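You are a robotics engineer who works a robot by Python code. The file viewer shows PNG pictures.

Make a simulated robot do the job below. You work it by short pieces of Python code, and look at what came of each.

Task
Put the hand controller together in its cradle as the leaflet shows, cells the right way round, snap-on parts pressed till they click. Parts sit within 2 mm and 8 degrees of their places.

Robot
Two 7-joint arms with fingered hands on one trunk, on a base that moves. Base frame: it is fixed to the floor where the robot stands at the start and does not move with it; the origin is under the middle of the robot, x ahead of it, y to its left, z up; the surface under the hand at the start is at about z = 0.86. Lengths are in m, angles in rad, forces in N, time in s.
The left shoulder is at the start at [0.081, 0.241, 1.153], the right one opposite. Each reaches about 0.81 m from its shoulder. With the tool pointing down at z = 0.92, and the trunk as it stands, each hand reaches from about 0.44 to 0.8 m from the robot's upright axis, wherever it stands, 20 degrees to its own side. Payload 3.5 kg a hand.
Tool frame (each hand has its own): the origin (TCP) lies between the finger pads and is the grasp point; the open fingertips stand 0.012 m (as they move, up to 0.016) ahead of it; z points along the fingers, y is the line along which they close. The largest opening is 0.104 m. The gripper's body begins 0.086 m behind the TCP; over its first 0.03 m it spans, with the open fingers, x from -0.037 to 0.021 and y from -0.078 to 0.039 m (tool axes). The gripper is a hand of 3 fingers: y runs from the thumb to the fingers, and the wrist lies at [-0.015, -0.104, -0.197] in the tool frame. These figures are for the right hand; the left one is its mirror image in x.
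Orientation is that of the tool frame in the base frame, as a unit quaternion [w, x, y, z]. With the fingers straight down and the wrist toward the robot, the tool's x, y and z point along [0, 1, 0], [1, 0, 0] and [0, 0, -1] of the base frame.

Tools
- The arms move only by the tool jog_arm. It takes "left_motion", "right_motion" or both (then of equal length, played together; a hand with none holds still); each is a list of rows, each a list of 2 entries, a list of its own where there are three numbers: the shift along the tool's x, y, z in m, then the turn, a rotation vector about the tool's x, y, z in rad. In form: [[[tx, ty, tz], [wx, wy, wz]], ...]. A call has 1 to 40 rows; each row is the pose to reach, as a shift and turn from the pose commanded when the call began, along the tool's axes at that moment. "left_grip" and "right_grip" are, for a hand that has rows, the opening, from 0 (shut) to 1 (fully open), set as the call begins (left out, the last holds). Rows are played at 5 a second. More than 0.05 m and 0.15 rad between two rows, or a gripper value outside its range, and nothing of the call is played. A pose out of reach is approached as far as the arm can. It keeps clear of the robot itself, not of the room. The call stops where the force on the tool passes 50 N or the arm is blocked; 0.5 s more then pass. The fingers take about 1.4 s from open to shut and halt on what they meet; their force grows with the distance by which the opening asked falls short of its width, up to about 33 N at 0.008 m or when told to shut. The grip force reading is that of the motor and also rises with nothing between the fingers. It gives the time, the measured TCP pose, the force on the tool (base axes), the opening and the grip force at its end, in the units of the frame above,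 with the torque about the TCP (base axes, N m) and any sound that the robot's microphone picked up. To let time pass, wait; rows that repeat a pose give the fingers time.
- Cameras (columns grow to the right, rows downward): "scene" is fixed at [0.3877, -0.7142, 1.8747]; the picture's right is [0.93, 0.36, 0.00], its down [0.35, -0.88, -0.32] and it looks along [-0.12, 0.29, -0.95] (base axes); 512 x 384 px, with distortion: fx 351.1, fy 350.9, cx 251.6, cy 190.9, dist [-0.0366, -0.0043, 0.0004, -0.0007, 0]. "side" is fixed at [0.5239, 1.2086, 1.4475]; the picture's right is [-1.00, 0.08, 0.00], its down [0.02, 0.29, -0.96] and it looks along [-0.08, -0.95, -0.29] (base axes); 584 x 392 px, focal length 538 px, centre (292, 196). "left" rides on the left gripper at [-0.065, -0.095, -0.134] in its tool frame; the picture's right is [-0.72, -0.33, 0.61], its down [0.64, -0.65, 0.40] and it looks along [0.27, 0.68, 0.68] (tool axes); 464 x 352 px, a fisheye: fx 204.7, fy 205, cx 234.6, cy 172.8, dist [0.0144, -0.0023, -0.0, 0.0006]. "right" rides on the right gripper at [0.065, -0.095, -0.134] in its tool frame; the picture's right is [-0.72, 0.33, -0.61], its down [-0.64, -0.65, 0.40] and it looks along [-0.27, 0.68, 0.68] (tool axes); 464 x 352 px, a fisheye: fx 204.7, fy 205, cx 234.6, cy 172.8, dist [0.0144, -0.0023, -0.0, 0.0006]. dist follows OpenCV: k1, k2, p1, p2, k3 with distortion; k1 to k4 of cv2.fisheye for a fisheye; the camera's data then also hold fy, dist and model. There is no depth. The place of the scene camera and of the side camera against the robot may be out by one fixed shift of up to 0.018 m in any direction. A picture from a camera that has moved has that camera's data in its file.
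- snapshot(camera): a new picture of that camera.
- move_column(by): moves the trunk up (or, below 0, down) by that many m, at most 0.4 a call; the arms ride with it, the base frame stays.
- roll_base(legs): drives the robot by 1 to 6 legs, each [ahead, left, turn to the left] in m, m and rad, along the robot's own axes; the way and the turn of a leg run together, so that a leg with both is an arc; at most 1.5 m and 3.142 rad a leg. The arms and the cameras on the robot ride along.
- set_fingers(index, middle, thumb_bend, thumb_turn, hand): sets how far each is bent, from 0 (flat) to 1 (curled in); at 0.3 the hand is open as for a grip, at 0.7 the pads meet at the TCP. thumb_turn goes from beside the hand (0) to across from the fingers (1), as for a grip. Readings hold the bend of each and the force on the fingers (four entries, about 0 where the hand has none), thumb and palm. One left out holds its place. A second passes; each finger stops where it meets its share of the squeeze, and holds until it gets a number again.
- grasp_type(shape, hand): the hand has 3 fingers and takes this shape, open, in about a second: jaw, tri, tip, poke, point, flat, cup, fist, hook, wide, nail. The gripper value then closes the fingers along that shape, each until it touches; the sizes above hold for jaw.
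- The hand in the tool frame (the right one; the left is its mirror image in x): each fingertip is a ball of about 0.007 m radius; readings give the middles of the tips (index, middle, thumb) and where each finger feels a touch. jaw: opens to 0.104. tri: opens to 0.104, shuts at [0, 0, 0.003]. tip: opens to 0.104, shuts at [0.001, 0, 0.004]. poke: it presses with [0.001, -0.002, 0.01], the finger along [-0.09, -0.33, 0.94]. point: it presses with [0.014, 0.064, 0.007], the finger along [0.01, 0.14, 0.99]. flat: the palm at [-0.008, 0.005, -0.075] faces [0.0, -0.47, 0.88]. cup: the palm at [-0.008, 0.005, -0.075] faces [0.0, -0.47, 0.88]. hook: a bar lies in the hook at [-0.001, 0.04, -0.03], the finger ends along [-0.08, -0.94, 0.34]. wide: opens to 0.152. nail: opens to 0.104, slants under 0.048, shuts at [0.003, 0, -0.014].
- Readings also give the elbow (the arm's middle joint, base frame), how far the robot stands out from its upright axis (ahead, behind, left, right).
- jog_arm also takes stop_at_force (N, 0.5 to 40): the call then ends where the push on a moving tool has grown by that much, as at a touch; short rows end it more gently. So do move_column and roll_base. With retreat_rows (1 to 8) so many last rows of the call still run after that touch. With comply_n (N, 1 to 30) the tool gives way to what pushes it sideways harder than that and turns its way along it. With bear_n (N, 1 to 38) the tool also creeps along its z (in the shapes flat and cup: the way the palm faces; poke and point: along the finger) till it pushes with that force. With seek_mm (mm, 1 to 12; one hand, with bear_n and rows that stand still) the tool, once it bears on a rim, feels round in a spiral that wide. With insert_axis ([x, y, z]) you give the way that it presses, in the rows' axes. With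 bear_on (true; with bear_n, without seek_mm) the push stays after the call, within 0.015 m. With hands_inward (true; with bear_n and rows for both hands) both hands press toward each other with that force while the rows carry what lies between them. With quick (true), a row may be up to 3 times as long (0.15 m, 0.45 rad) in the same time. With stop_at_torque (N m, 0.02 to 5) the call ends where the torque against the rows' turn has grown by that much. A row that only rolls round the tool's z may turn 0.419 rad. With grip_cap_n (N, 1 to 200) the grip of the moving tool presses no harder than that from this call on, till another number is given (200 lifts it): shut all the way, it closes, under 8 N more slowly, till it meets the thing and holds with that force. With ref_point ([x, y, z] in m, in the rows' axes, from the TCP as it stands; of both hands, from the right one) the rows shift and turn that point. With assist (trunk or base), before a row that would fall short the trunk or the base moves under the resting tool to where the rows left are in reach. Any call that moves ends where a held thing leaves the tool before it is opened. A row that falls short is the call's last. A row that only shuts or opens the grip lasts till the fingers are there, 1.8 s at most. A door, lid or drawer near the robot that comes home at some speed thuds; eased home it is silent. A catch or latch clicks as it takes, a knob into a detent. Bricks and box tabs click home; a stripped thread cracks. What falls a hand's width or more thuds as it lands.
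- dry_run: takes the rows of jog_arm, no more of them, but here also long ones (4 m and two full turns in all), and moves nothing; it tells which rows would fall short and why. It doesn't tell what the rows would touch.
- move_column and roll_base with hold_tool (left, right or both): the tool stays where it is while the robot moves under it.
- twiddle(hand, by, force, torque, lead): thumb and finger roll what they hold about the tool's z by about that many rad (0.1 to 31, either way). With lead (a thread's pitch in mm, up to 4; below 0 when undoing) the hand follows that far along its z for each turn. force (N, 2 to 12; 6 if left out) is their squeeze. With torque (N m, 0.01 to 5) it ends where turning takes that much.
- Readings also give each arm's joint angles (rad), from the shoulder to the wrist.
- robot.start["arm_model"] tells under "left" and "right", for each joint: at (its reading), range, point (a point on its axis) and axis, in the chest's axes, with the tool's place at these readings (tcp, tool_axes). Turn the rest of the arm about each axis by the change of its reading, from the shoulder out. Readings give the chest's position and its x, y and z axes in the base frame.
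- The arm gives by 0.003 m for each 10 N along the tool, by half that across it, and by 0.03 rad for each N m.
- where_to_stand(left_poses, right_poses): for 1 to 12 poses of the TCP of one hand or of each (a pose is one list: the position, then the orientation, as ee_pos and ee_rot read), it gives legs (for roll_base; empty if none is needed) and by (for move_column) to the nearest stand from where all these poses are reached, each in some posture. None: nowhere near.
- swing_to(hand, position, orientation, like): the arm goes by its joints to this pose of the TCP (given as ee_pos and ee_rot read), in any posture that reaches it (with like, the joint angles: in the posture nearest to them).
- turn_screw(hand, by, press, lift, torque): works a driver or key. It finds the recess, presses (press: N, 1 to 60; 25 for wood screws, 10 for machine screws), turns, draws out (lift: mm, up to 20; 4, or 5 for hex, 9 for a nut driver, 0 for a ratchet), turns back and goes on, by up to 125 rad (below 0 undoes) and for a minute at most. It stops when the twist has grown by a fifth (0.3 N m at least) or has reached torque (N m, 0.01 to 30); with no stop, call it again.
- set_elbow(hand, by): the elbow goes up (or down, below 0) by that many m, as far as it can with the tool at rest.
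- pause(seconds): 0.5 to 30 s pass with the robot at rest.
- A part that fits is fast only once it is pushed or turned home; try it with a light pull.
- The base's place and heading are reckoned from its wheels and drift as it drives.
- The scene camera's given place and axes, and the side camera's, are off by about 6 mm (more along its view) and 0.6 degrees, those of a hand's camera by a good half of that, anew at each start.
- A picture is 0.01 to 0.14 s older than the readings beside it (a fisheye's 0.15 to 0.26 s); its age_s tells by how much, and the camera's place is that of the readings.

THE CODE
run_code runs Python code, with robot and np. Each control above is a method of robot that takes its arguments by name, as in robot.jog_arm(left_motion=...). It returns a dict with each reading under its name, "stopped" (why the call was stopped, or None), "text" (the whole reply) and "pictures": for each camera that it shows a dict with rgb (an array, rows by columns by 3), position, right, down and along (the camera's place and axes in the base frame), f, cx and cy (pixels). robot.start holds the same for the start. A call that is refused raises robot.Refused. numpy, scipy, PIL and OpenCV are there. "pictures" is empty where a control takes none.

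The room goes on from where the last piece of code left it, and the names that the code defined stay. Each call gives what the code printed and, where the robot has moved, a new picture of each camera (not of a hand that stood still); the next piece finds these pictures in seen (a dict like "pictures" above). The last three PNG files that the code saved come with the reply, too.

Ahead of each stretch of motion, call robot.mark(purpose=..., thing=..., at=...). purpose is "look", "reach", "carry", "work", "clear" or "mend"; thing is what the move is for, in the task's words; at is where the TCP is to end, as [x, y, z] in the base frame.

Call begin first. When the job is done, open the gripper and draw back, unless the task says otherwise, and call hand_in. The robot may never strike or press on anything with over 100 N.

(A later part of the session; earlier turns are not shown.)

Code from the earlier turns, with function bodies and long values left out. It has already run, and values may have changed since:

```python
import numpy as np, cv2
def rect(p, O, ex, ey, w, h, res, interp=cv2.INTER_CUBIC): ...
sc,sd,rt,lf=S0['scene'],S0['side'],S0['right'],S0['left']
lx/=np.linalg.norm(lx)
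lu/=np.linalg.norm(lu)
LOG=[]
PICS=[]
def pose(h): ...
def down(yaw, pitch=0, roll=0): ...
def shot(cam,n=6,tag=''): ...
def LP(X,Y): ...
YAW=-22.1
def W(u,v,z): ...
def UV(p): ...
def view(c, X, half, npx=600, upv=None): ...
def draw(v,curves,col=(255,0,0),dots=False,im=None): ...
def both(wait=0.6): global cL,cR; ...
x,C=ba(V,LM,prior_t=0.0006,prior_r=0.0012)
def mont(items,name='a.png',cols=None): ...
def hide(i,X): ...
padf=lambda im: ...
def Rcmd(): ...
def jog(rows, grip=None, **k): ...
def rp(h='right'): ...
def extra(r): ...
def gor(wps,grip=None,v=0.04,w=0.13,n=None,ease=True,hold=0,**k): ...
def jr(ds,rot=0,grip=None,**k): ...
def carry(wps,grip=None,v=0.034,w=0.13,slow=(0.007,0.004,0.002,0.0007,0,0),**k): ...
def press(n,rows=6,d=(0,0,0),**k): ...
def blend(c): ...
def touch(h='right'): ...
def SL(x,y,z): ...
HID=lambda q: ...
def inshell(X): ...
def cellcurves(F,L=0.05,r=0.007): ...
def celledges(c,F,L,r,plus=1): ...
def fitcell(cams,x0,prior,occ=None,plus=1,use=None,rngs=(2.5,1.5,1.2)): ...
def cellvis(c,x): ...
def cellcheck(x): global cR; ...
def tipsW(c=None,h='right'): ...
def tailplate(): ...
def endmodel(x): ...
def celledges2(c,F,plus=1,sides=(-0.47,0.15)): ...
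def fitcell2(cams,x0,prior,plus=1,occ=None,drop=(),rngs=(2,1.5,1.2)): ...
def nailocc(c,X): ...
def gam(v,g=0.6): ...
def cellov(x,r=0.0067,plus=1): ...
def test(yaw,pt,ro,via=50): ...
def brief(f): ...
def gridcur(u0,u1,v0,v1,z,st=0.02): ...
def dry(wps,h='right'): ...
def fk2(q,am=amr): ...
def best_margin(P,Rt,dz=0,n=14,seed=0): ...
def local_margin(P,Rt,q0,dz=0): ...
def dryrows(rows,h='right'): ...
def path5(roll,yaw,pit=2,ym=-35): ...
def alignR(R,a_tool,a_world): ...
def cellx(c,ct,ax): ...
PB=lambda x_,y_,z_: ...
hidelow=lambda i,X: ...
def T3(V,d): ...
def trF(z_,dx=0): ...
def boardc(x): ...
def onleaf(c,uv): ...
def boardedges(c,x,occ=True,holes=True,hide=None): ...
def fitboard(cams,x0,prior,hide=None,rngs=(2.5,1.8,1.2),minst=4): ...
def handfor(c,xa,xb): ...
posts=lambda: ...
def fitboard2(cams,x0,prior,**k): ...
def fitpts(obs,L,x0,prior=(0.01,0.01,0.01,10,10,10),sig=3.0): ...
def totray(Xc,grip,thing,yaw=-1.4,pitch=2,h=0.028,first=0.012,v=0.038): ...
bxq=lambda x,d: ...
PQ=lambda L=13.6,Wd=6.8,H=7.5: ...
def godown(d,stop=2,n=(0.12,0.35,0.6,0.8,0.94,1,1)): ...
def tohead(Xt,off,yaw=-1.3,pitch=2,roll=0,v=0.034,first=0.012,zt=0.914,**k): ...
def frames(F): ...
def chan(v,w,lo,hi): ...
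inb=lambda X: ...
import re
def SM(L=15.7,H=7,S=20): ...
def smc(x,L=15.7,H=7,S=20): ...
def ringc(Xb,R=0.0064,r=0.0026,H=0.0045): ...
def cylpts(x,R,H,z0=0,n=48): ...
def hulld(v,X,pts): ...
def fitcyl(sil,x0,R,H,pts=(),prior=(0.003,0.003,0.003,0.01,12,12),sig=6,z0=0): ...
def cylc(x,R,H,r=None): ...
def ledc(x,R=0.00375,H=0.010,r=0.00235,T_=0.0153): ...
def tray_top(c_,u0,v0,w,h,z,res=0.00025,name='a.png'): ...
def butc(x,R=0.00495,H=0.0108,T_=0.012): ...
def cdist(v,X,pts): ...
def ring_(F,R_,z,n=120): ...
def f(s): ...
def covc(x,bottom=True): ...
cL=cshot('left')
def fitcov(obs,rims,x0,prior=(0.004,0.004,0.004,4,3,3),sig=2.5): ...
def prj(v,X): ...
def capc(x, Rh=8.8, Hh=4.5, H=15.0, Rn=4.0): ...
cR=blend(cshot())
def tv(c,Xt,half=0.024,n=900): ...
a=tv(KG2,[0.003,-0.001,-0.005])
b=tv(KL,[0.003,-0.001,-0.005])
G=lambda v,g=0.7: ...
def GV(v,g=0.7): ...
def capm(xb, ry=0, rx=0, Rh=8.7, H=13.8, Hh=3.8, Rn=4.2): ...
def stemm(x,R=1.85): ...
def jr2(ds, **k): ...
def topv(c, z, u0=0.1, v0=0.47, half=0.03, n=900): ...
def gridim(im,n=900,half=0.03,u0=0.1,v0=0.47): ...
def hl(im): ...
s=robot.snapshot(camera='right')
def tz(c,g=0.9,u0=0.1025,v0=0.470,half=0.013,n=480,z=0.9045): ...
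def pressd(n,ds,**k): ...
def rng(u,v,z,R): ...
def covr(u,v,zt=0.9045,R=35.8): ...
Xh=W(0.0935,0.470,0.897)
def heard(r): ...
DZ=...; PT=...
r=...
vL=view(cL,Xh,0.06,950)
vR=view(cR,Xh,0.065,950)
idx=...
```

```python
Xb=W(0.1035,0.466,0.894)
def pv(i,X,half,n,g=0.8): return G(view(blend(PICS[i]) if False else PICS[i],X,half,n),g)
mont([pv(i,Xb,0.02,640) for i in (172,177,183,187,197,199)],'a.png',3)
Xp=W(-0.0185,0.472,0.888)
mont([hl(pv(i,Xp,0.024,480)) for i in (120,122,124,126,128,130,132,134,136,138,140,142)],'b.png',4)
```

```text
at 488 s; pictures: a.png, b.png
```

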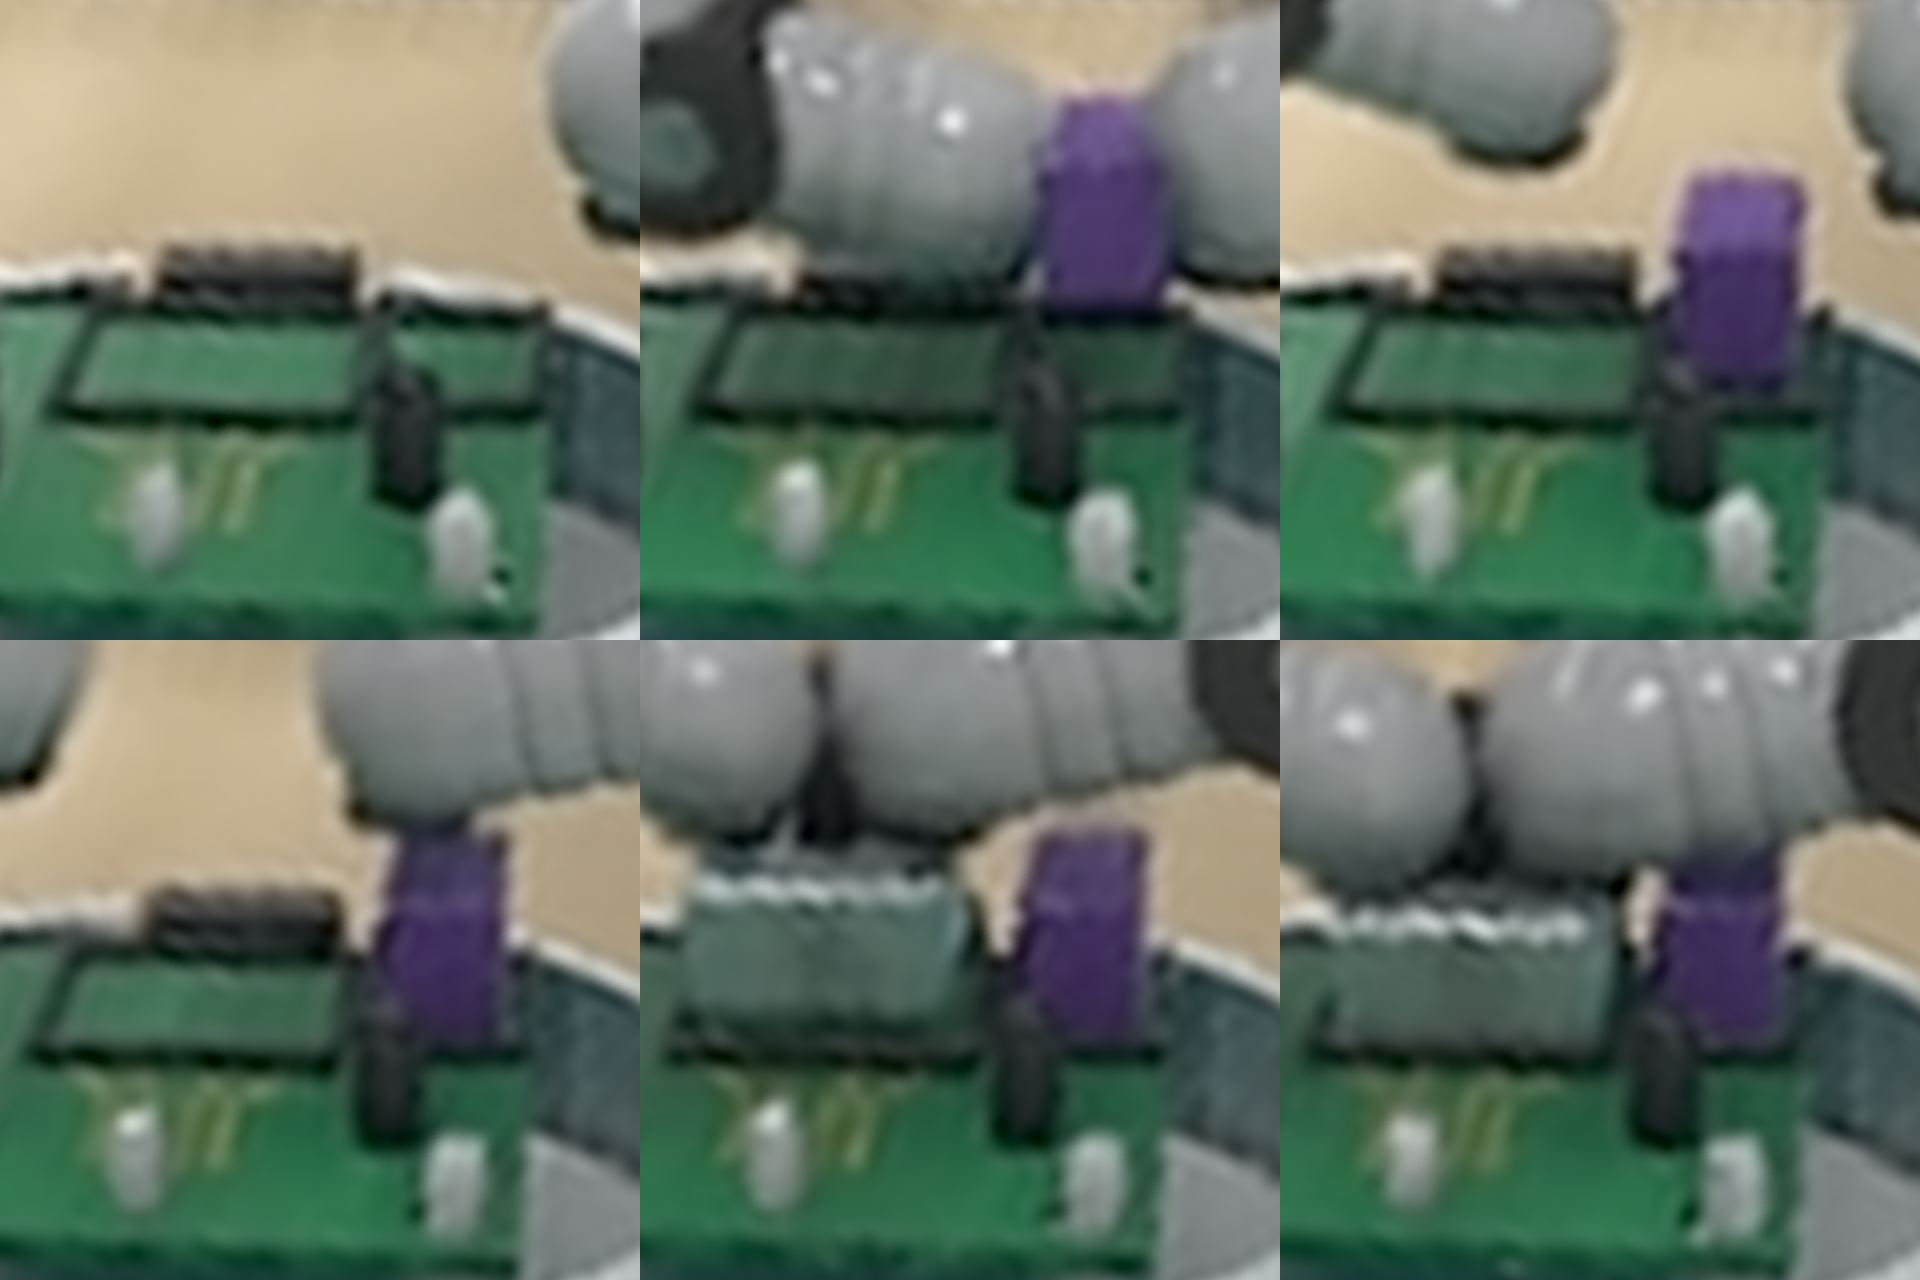

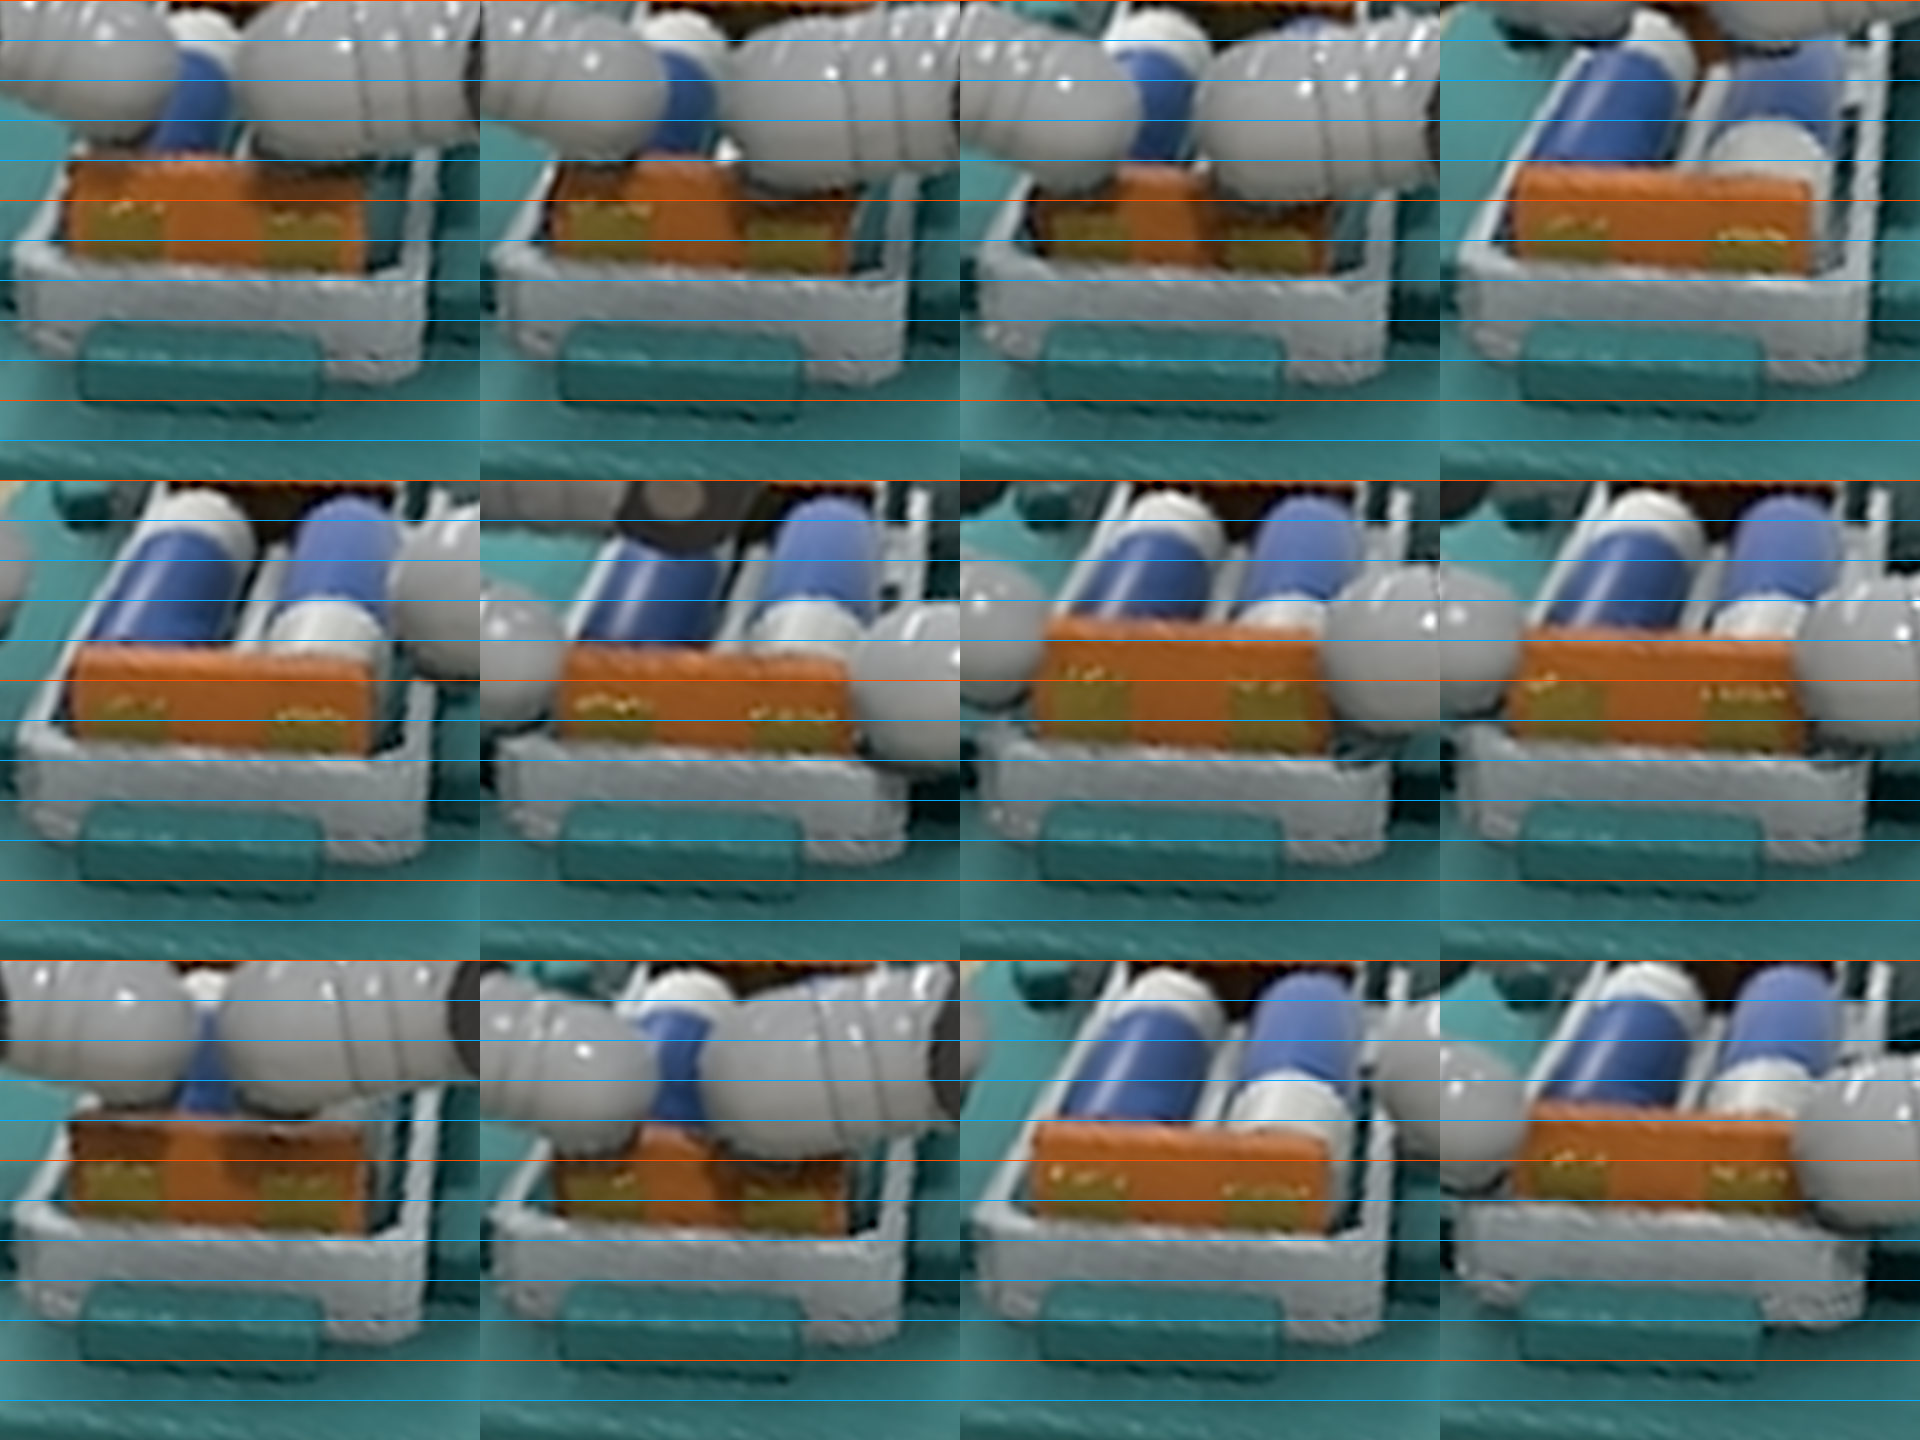

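```python
robot.mark(purpose='mend',thing='stick module',at=[float(a) for a in W(0.1015,0.470,0.920)])
r=jr2([(0,0,0.002,0.7),(0,0,0.003,1.5),(0,0,0.005,2),(0,0,0.012,2),(0,0,0.023,2),(0.002,0,0.033,2)],grip=0.82)
wps=[(W(0.099,0.469,0.940),down(YAW+45,0,0)),(W(0.1010,0.4702,0.935),down(YAW-1.4,0,0))]
r=gor(wps,grip=0.29,v=0.03,w=0.13,hold=3)
touch()
both(0); cLk,cRk=cL,cR
tw=tipsW(cR); print([np.round(UV(t),4) for t in tw])
Xw=W(0.1035,0.470,0.918)
vL=view(cL,Xw,0.03,950); vR=view(cR,Xw,0.03,950)
xb=[0.1028,0.4703,0.9048]
mont([G(vL,0.55),G(vR,0.7)]+[draw(GV(v,0.6),capm(xb)) for v in (vL,vR)],'a.png',2)
```

```text
t 489.7 uvz [0.0972 0.4649 0.9344] ang [89.3  1.3 -0.2] F [-0.1  1.4  0.1] open 0.0865 ff 0.1 0.1 0.0 
t 493.4 uvz [0.0996 0.4723 0.9351] ang [-1.8  1.1  0.6] F [0.4 0.1 0. ] open 0.0286 ff 0.0 0.1 0.0 
   touch None tips [0.0056, 0.0223, 0.0041] [-0.0007, -0.0227, 0.0032] [-0.0104, 0.0221, 0.0038]
reg n 42 rms px 0.12 d [-0.7 -0.1 -0.2 -1.1  0.4  0.4] tcp [0.0999 0.4727 0.9349]
   reg ang [-1.8   0.99  0.59] cam [0.1003 0.4731 0.9352]
[array([0.095 , 0.4952, 0.9329]), array([0.111 , 0.4945, 0.9335]), array([0.0999, 0.45  , 0.9334])]
at 493 s; pictures: scene, right, side, a.png
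```

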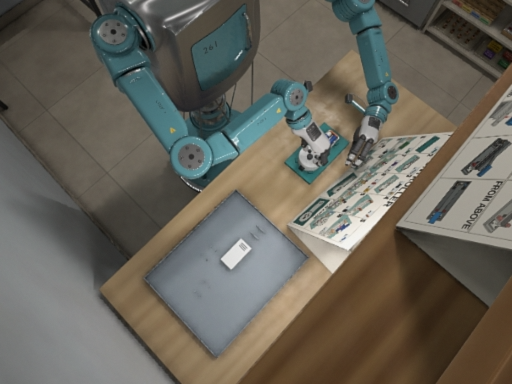

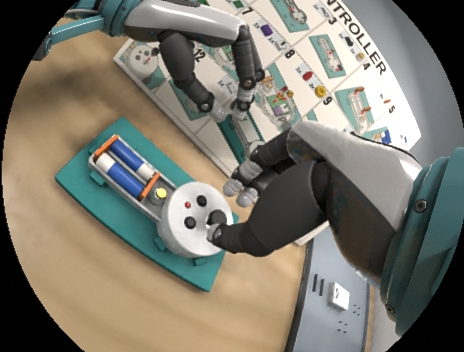

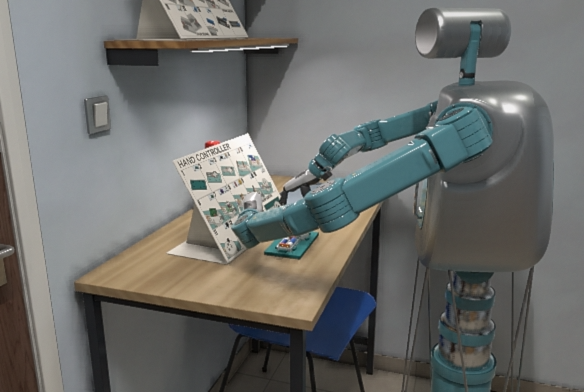

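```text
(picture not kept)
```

```python
r=godown([0.0002,-0.0031,-0.0156],stop=2)
touch()
both(0); cLk2,cRk2=cL,cR
tw=tipsW(cR); print([np.round(UV(t),4) for t in tw])
Xw=W(0.1035,0.470,0.914)
vL=view(cL,Xw,0.03,950); vR=view(cR,Xw,0.03,950)
xb=[0.1028,0.4707,0.9053]
mont([G(vL,0.55),G(vR,0.7)]+[draw(GV(v,0.6),capm(xb)) for v in (vL,vR)],'a.png',2)
```

```text
t 495.0 uvz [0.1005 0.4688 0.9195] ang [-1.7  1.1  0.6] F [0.8 0.7 0.3] open 0.0286 ff 0.0 0.0 0.0 
   touch None tips [0.0056, 0.0223, 0.0041] [-0.0007, -0.0227, 0.0032] [-0.0104, 0.0221, 0.0038]
reg n 45 rms px 0.12 d [ 0.1 -0.4  0.9 -0.8 -0.2 -0.2] tcp [0.1003 0.4694 0.9187]
   reg ang [-1.73  1.04  0.56] cam [0.1001 0.4686 0.9191]
[array([0.0954, 0.4919, 0.9167]), array([0.1114, 0.4912, 0.9173]), array([0.1003, 0.4467, 0.9173])]
at 495 s; pictures: scene, right, side, a.png
```

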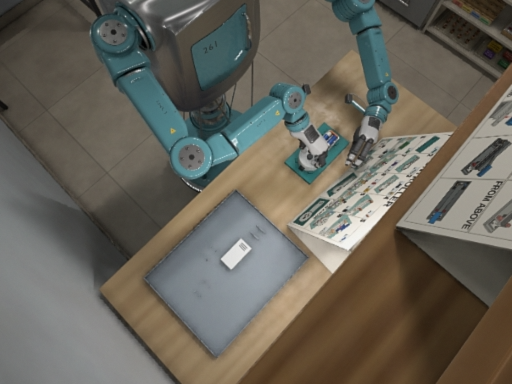

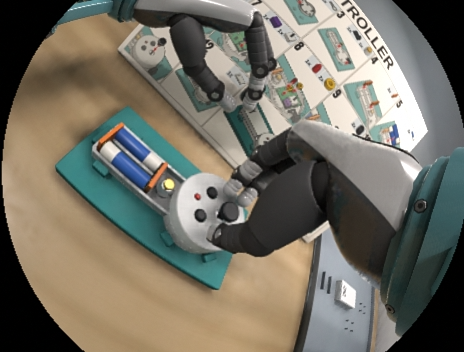

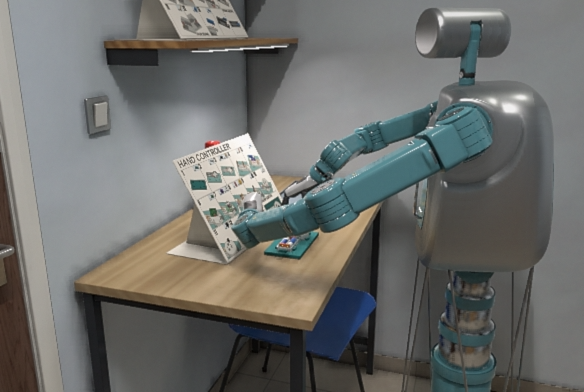

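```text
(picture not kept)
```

```python
r=jr([(0,0.0001,0.0003)]*2,grip=0.0,grip_cap_n=7.5)
touch(); print(r.get('right_mean force'))
both(0); cLk3,cRk3=cL,cR
Xz=W(0.1025,0.4703,0.908)
mont([hl(G(view(c,Xz,0.024,900),0.6)) for c in (cLk2,cLk3)]+[gridim(topv(c,0.9045)) for c in (cRk2,cRk3)],'a.png',2)
```

```text
t 496.6 uvz [0.0987 0.4681 0.9197] ang [-1.7  1.1  0.8] F [-1.   0.3  1.2] open 0.0092 ff 3.7 1.4 5.2 
   touch [[0.0041, 0.0064, 0.0049], [-0.0089, 0.0062, 0.0038], [0.0, -0.0081, 0.0038]] tips [0.0065, 0.0094, 0.0056] [0.0, -0.0134, 0.003] [-0.0115, 0.0119, 0.004]
None
reg n 44 rms px 0.10 d [-0.9 -0.1  0.4 -1.6  1.2  0.2] tcp [0.1003 0.4695 0.9197]
   reg ang [-1.72  1.05  0.57] cam [0.1006 0.4695 0.9204]
at 497 s; pictures: scene, right, side, a.png
```

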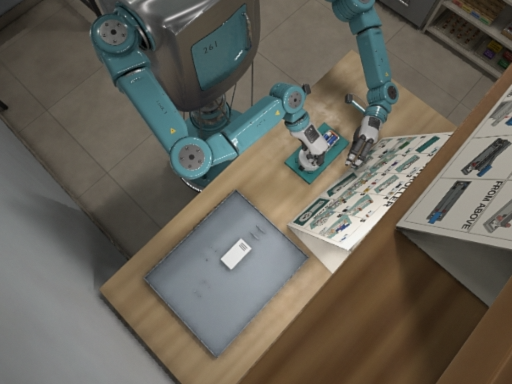

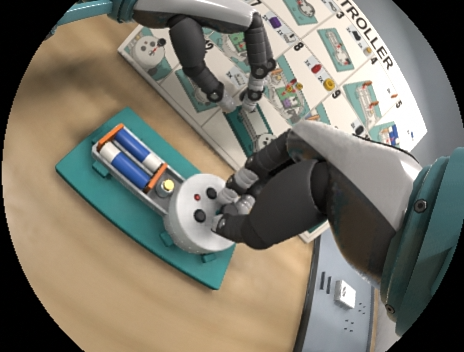

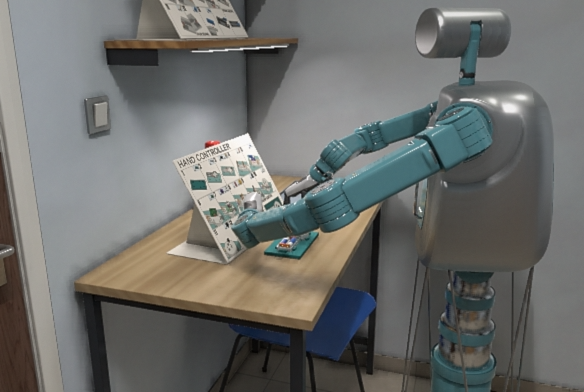

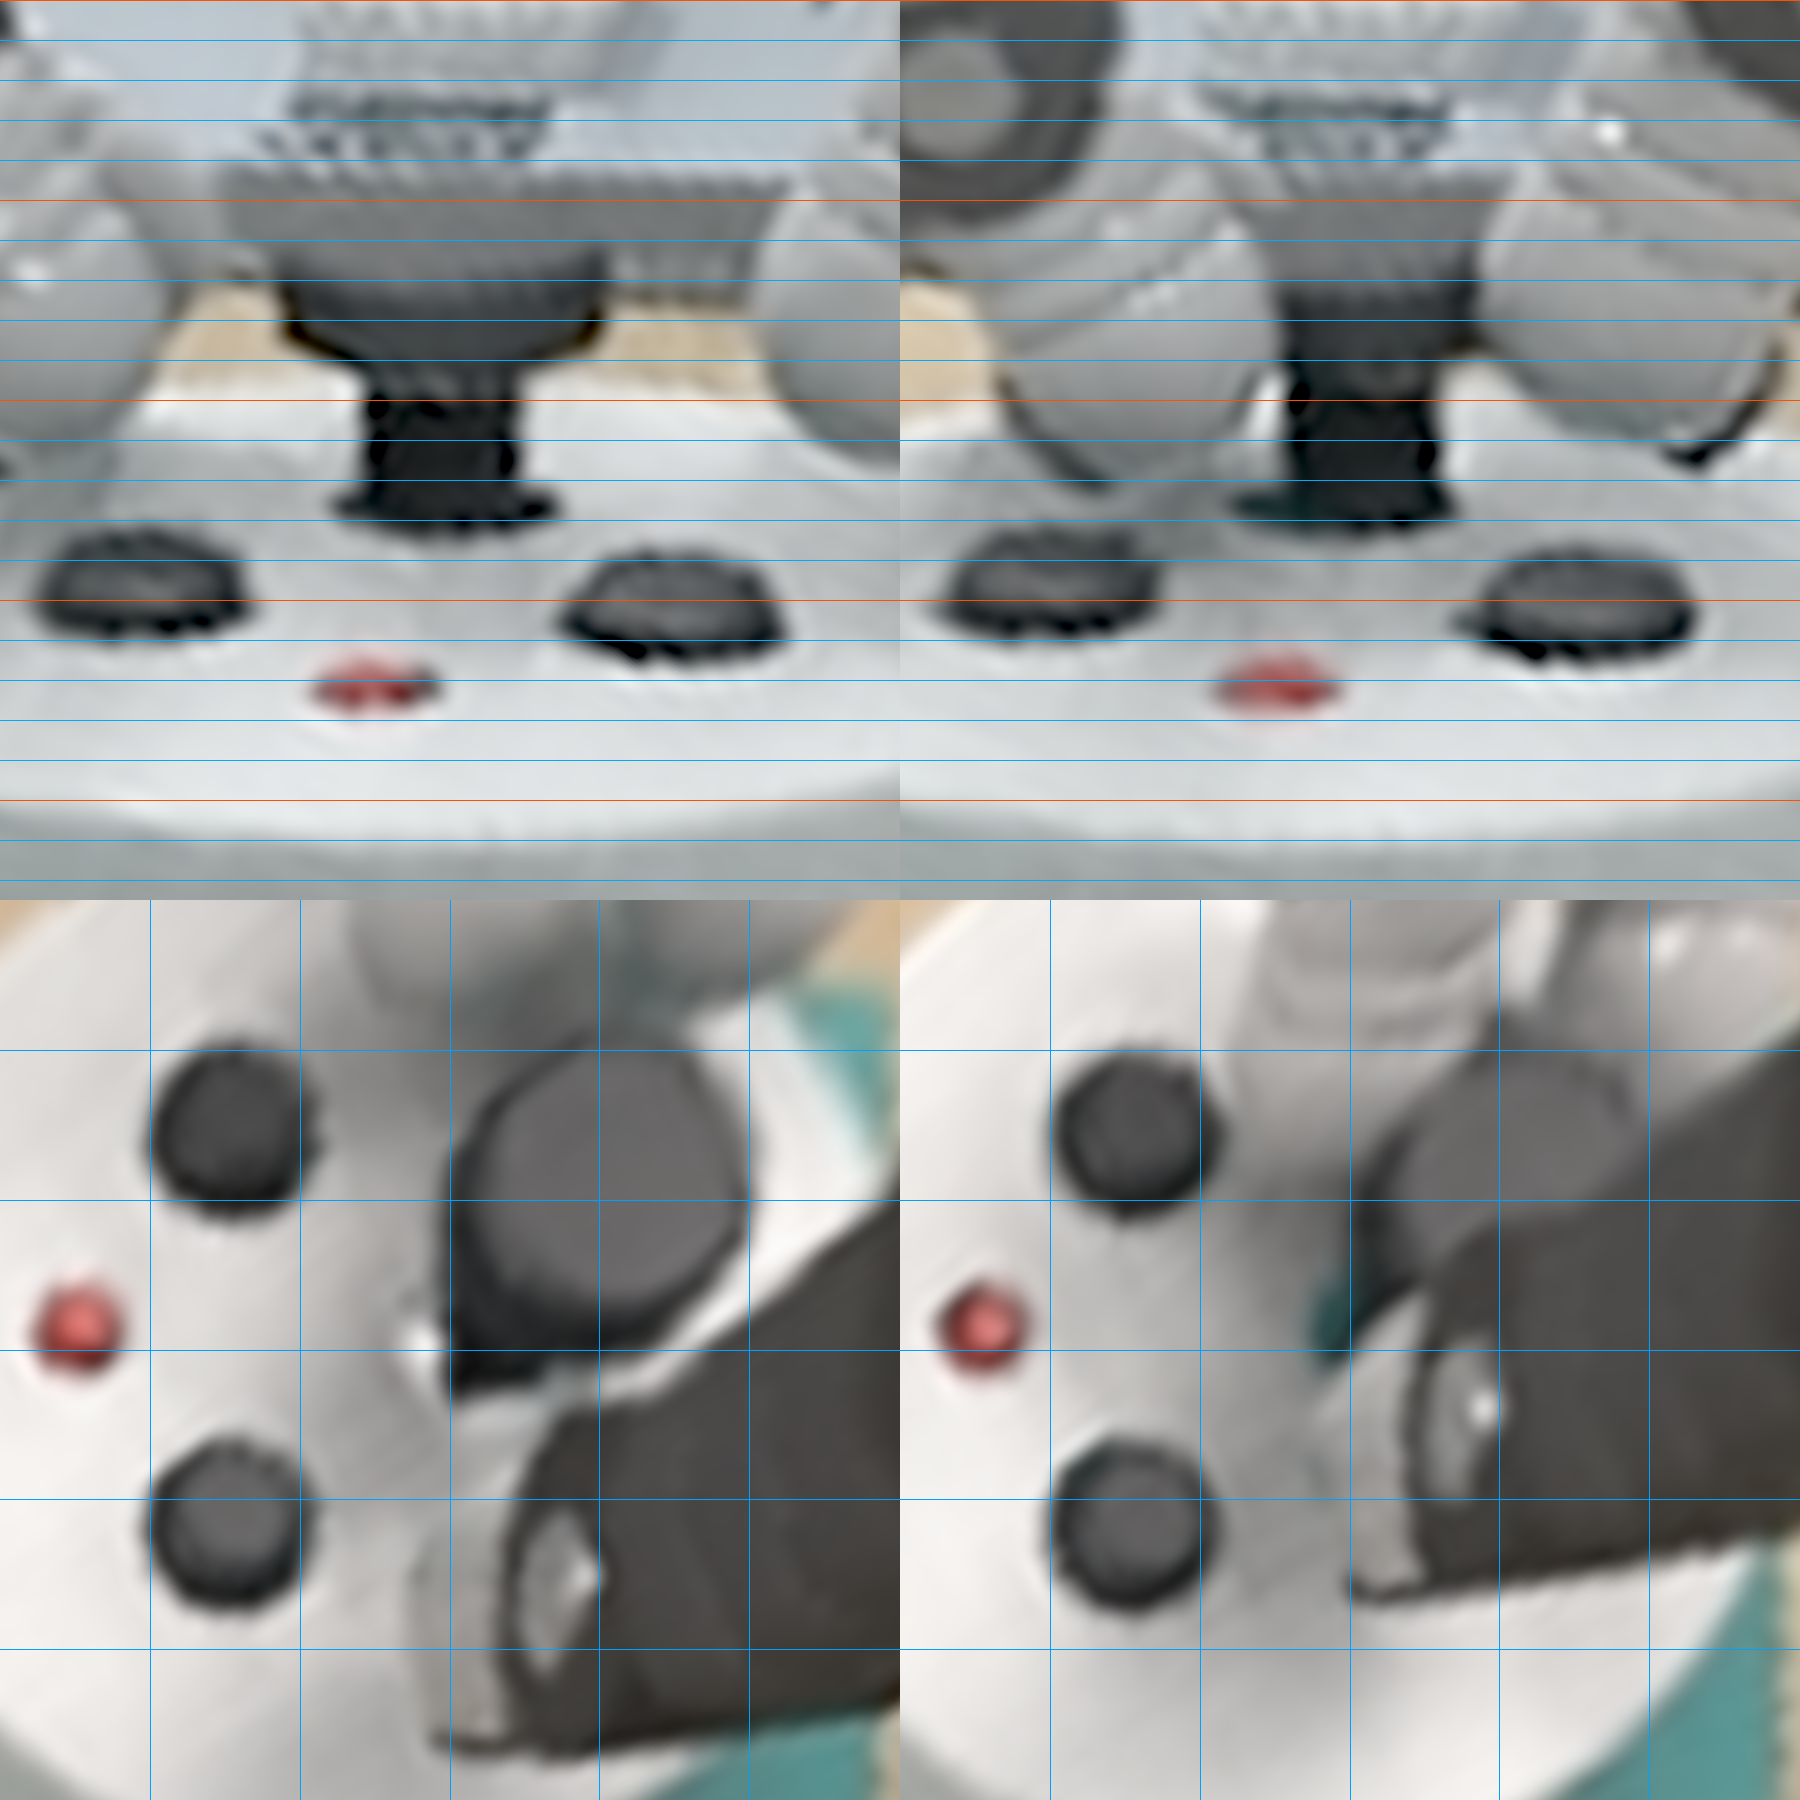

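```python
both(0)
print(pose('right')); 
try: rp()
except Exception as e: print(e)
im1=hl(G(view(cL,W(0.1025,0.4703,0.908),0.024,900),0.6))
im2=gridim(topv(cR,0.9045))
print(type(im1),type(im2))
mont([im1,im2],'a.png',2)
print(brief(jr)); print(brief(press)); print(brief(pressd))
```

```text
reg n 44 rms px 0.10 d [-0.9 -0.1  0.4 -1.6  1.1  0.2] tcp [0.1003 0.4695 0.9197]
   reg ang [-1.72  1.05  0.57] cam [0.1006 0.4695 0.9204]
(array([ 0.3966, -0.2676,  0.9197]), array([[ 0.404 ,  0.9147,  0.0053],
       [ 0.9146, -0.4038, -0.0228],
       [-0.0187,  0.0141, -0.9997]]))
t 496.6 uvz [0.0987 0.4681 0.9197] ang [-1.7  1.1  0.8] F [-1.   0.3  1.2] open 0.0092 ff 3.7 1.4 5.2 
<class 'numpy.ndarray'> <class 'numpy.ndarray'>
jog + NULL rows_rel + NULL ds, rot (2) grip <TUP2> <MAP0> k dict_merge (1) RET;
jr + NULL d <LIS1> rows * <TUP1> n pose + NULL 'right' (1) 1 [] T ez unary_negative @ tolist + NULL|self (0) ('bear_n', 'insert_axis') <CON2> k dict_merge (1) RET;
pose + NULL 'right' (1) unpack_sequence =p, R; jr + NULL ds <TUP1> n np array + NULL|self R (1) T ez unary_negative @ tolist + NULL|self (0) ('bear_n', 'insert_axis') <CON2> k dict_merge (1) RET;
at 497 s; pictures: a.png
```

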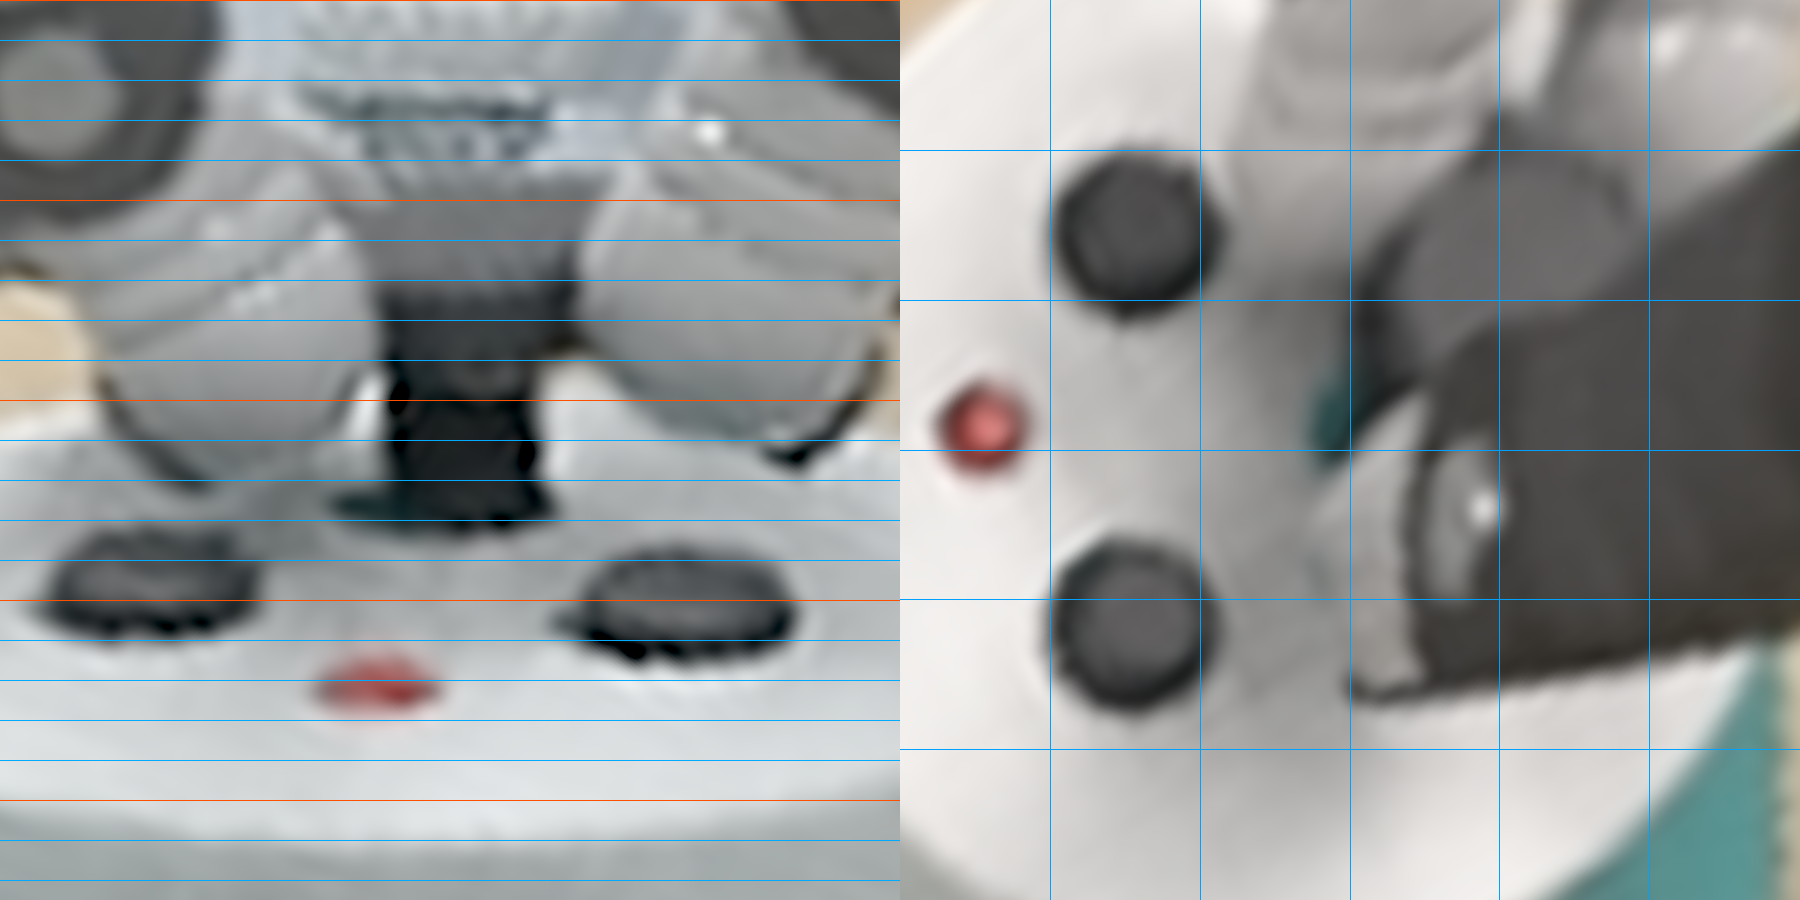

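```python
from PIL import Image
sc=robot.snapshot(camera='scene')['pictures']['scene']['rgb']
a=np.array(Image.fromarray(cR['rgb']).resize((928,704),Image.LANCZOS)); b=np.array(Image.fromarray(cL['rgb']).resize((928,704),Image.LANCZOS))
s=np.array(Image.fromarray(sc).resize((928,704),Image.LANCZOS))
lf=rect(C['A'],LP(575,425),lx,-lu,0.44,0.32,0.00025)
lf=lf['rgb'] if isinstance(lf,dict) else lf
print(np.shape(lf))
mont([a,b,s],'a.png',2)
Image.fromarray(np.asarray(lf).astype(np.uint8)).save('b.png')
import re
for r in LOG:
    try:
        t=r['text']
        m=re.search(r'[Hh]eard[^\n]*',t)
        if m: print(round(r.get('time',r.get('t',0)),1), m.group(0)[:100])
    except Exception as e: pass
```

```text
Traceback (most recent call last):
  File "code342", line 3, in <module>
    a=np.array(Image.fromarray(cR['rgb']).resize((928,704),Image.LANCZOS)); b=np.array(Image.fromarray(cL['rgb']).resize((928,704),Image.LANCZOS))
               ~~~~~~~~~~~~~~~^^^^^^^^^^^
TypeError: Cannot handle this data type: (1, 1, 3), <f4
at 497 s; pictures: none, as the robot has not moved
```

```python
u8=lambda x: np.clip(np.asarray(x),0,255).astype(np.uint8)
a=np.array(Image.fromarray(u8(cR['rgb'])).resize((928,704),Image.LANCZOS)); b=np.array(Image.fromarray(u8(cL['rgb'])).resize((928,704),Image.LANCZOS))
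s=np.array(Image.fromarray(u8(sc)).resize((928,704),Image.LANCZOS))
lf=rect(C['A'],LP(575,425),lx,-lu,0.44,0.32,0.00025)
lf=lf['rgb'] if isinstance(lf,dict) else lf
print(np.shape(lf))
mont([a,b,s],'a.png',2)
Image.fromarray(u8(lf)).save('b.png')
import re
for r in LOG:
    try:
        t=r['text']
        m=re.search(r'[Hh]eard[^\n]*',t)
        if m: print(re.search(r'\d+\.\d+',t).group(0), m.group(0)[:100])
    except Exception as e: pass
print(LOG[-1]['text'][:1500])
```

```text
(1280, 1760, 3)
45.0 heard: snap
189.7 heard: snap
191.6 heard: pop
206.4 heard: snap
219.8 heard: snap
276.3 heard: snap
300.9 heard: snap
415.9 heard: snap
442.6 heard: snap, pop
t: 496.6
left_ee_pos: [0.5071, -0.2592, 0.9419]
left_ee_rot: [0.434, 0.895, 0.03, -0.104]
left_wrist_force: [-0.9, -0.5, -0.4]
left_wrist_torque: [0.03, 0.0, 0.03]
left_opening: 0.0051
left_grasp_force: 0.0
left_shape: jaw
left_bend: [0.68, 0.69, 0.68, 1.0]
left_finger forces: [0.1, 0.1, 0.0, 0.1, 0.0, 0.0]
left_fingertips: [[-0.0056, 0.0102, 0.0036], [0.011, 0.0091, 0.0041], [-0.0004, -0.0104, 0.0031]]
left_joint angles: [1.15, 0.489, -1.515, 0.976, 0.152, 0.764, 1.189]
left_elbow: [0.3686, 0.1456, 1.0971]
right_ee_pos: [0.3966, -0.2676, 0.9197]
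right_ee_rot: [0.011, 0.838, 0.546, -0.004]
right_wrist_force: [0.7, 0.8, 1.2]
right_wrist_torque: [0.0, 0.01, 0.0]
right_opening: 0.0092
right_grasp_force: 5.7
right_shape: jaw
right_bend: [0.67, 0.66, 0.65, 1.0]
right_finger forces: [3.7, 1.4, 0.0, 0.0, 5.2, 0.0]
right_fingertips: [[0.0065, 0.0094, 0.0056], [-0.0115, 0.0119, 0.004], [0.0, -0.0134, 0.003]]
right_touch: [[0.0041, 0.0064, 0.0049], [-0.0089, 0.0062, 0.0038], [0.0, -0.0081, 0.0038]]
right_joint angles: [1.271, 0.286, -1.511, 1.785, 0.524, -1.562, 1.487]
right_elbow: [0.1393, -0.4714, 1.1189]
right joints allow a turn about the tool's z of: [1.92, -2.793]
trunk travel left (down, up): [-0.331, 0.423]
robot x, y, heading: [-0.0507, -0.0692, -0.401]
stands out: [0.622, 0.24, 0.421, 0.35]
chest position: [-0.0142, -0.0809, 1.2383]
chest axes: [[0.9162, -0.387, -0.1036], [0.3891, 0.9212, 0.0], [0.0954, -0.0403, 0.9946]]
at 497 s; pictures: a.png, b.png
```

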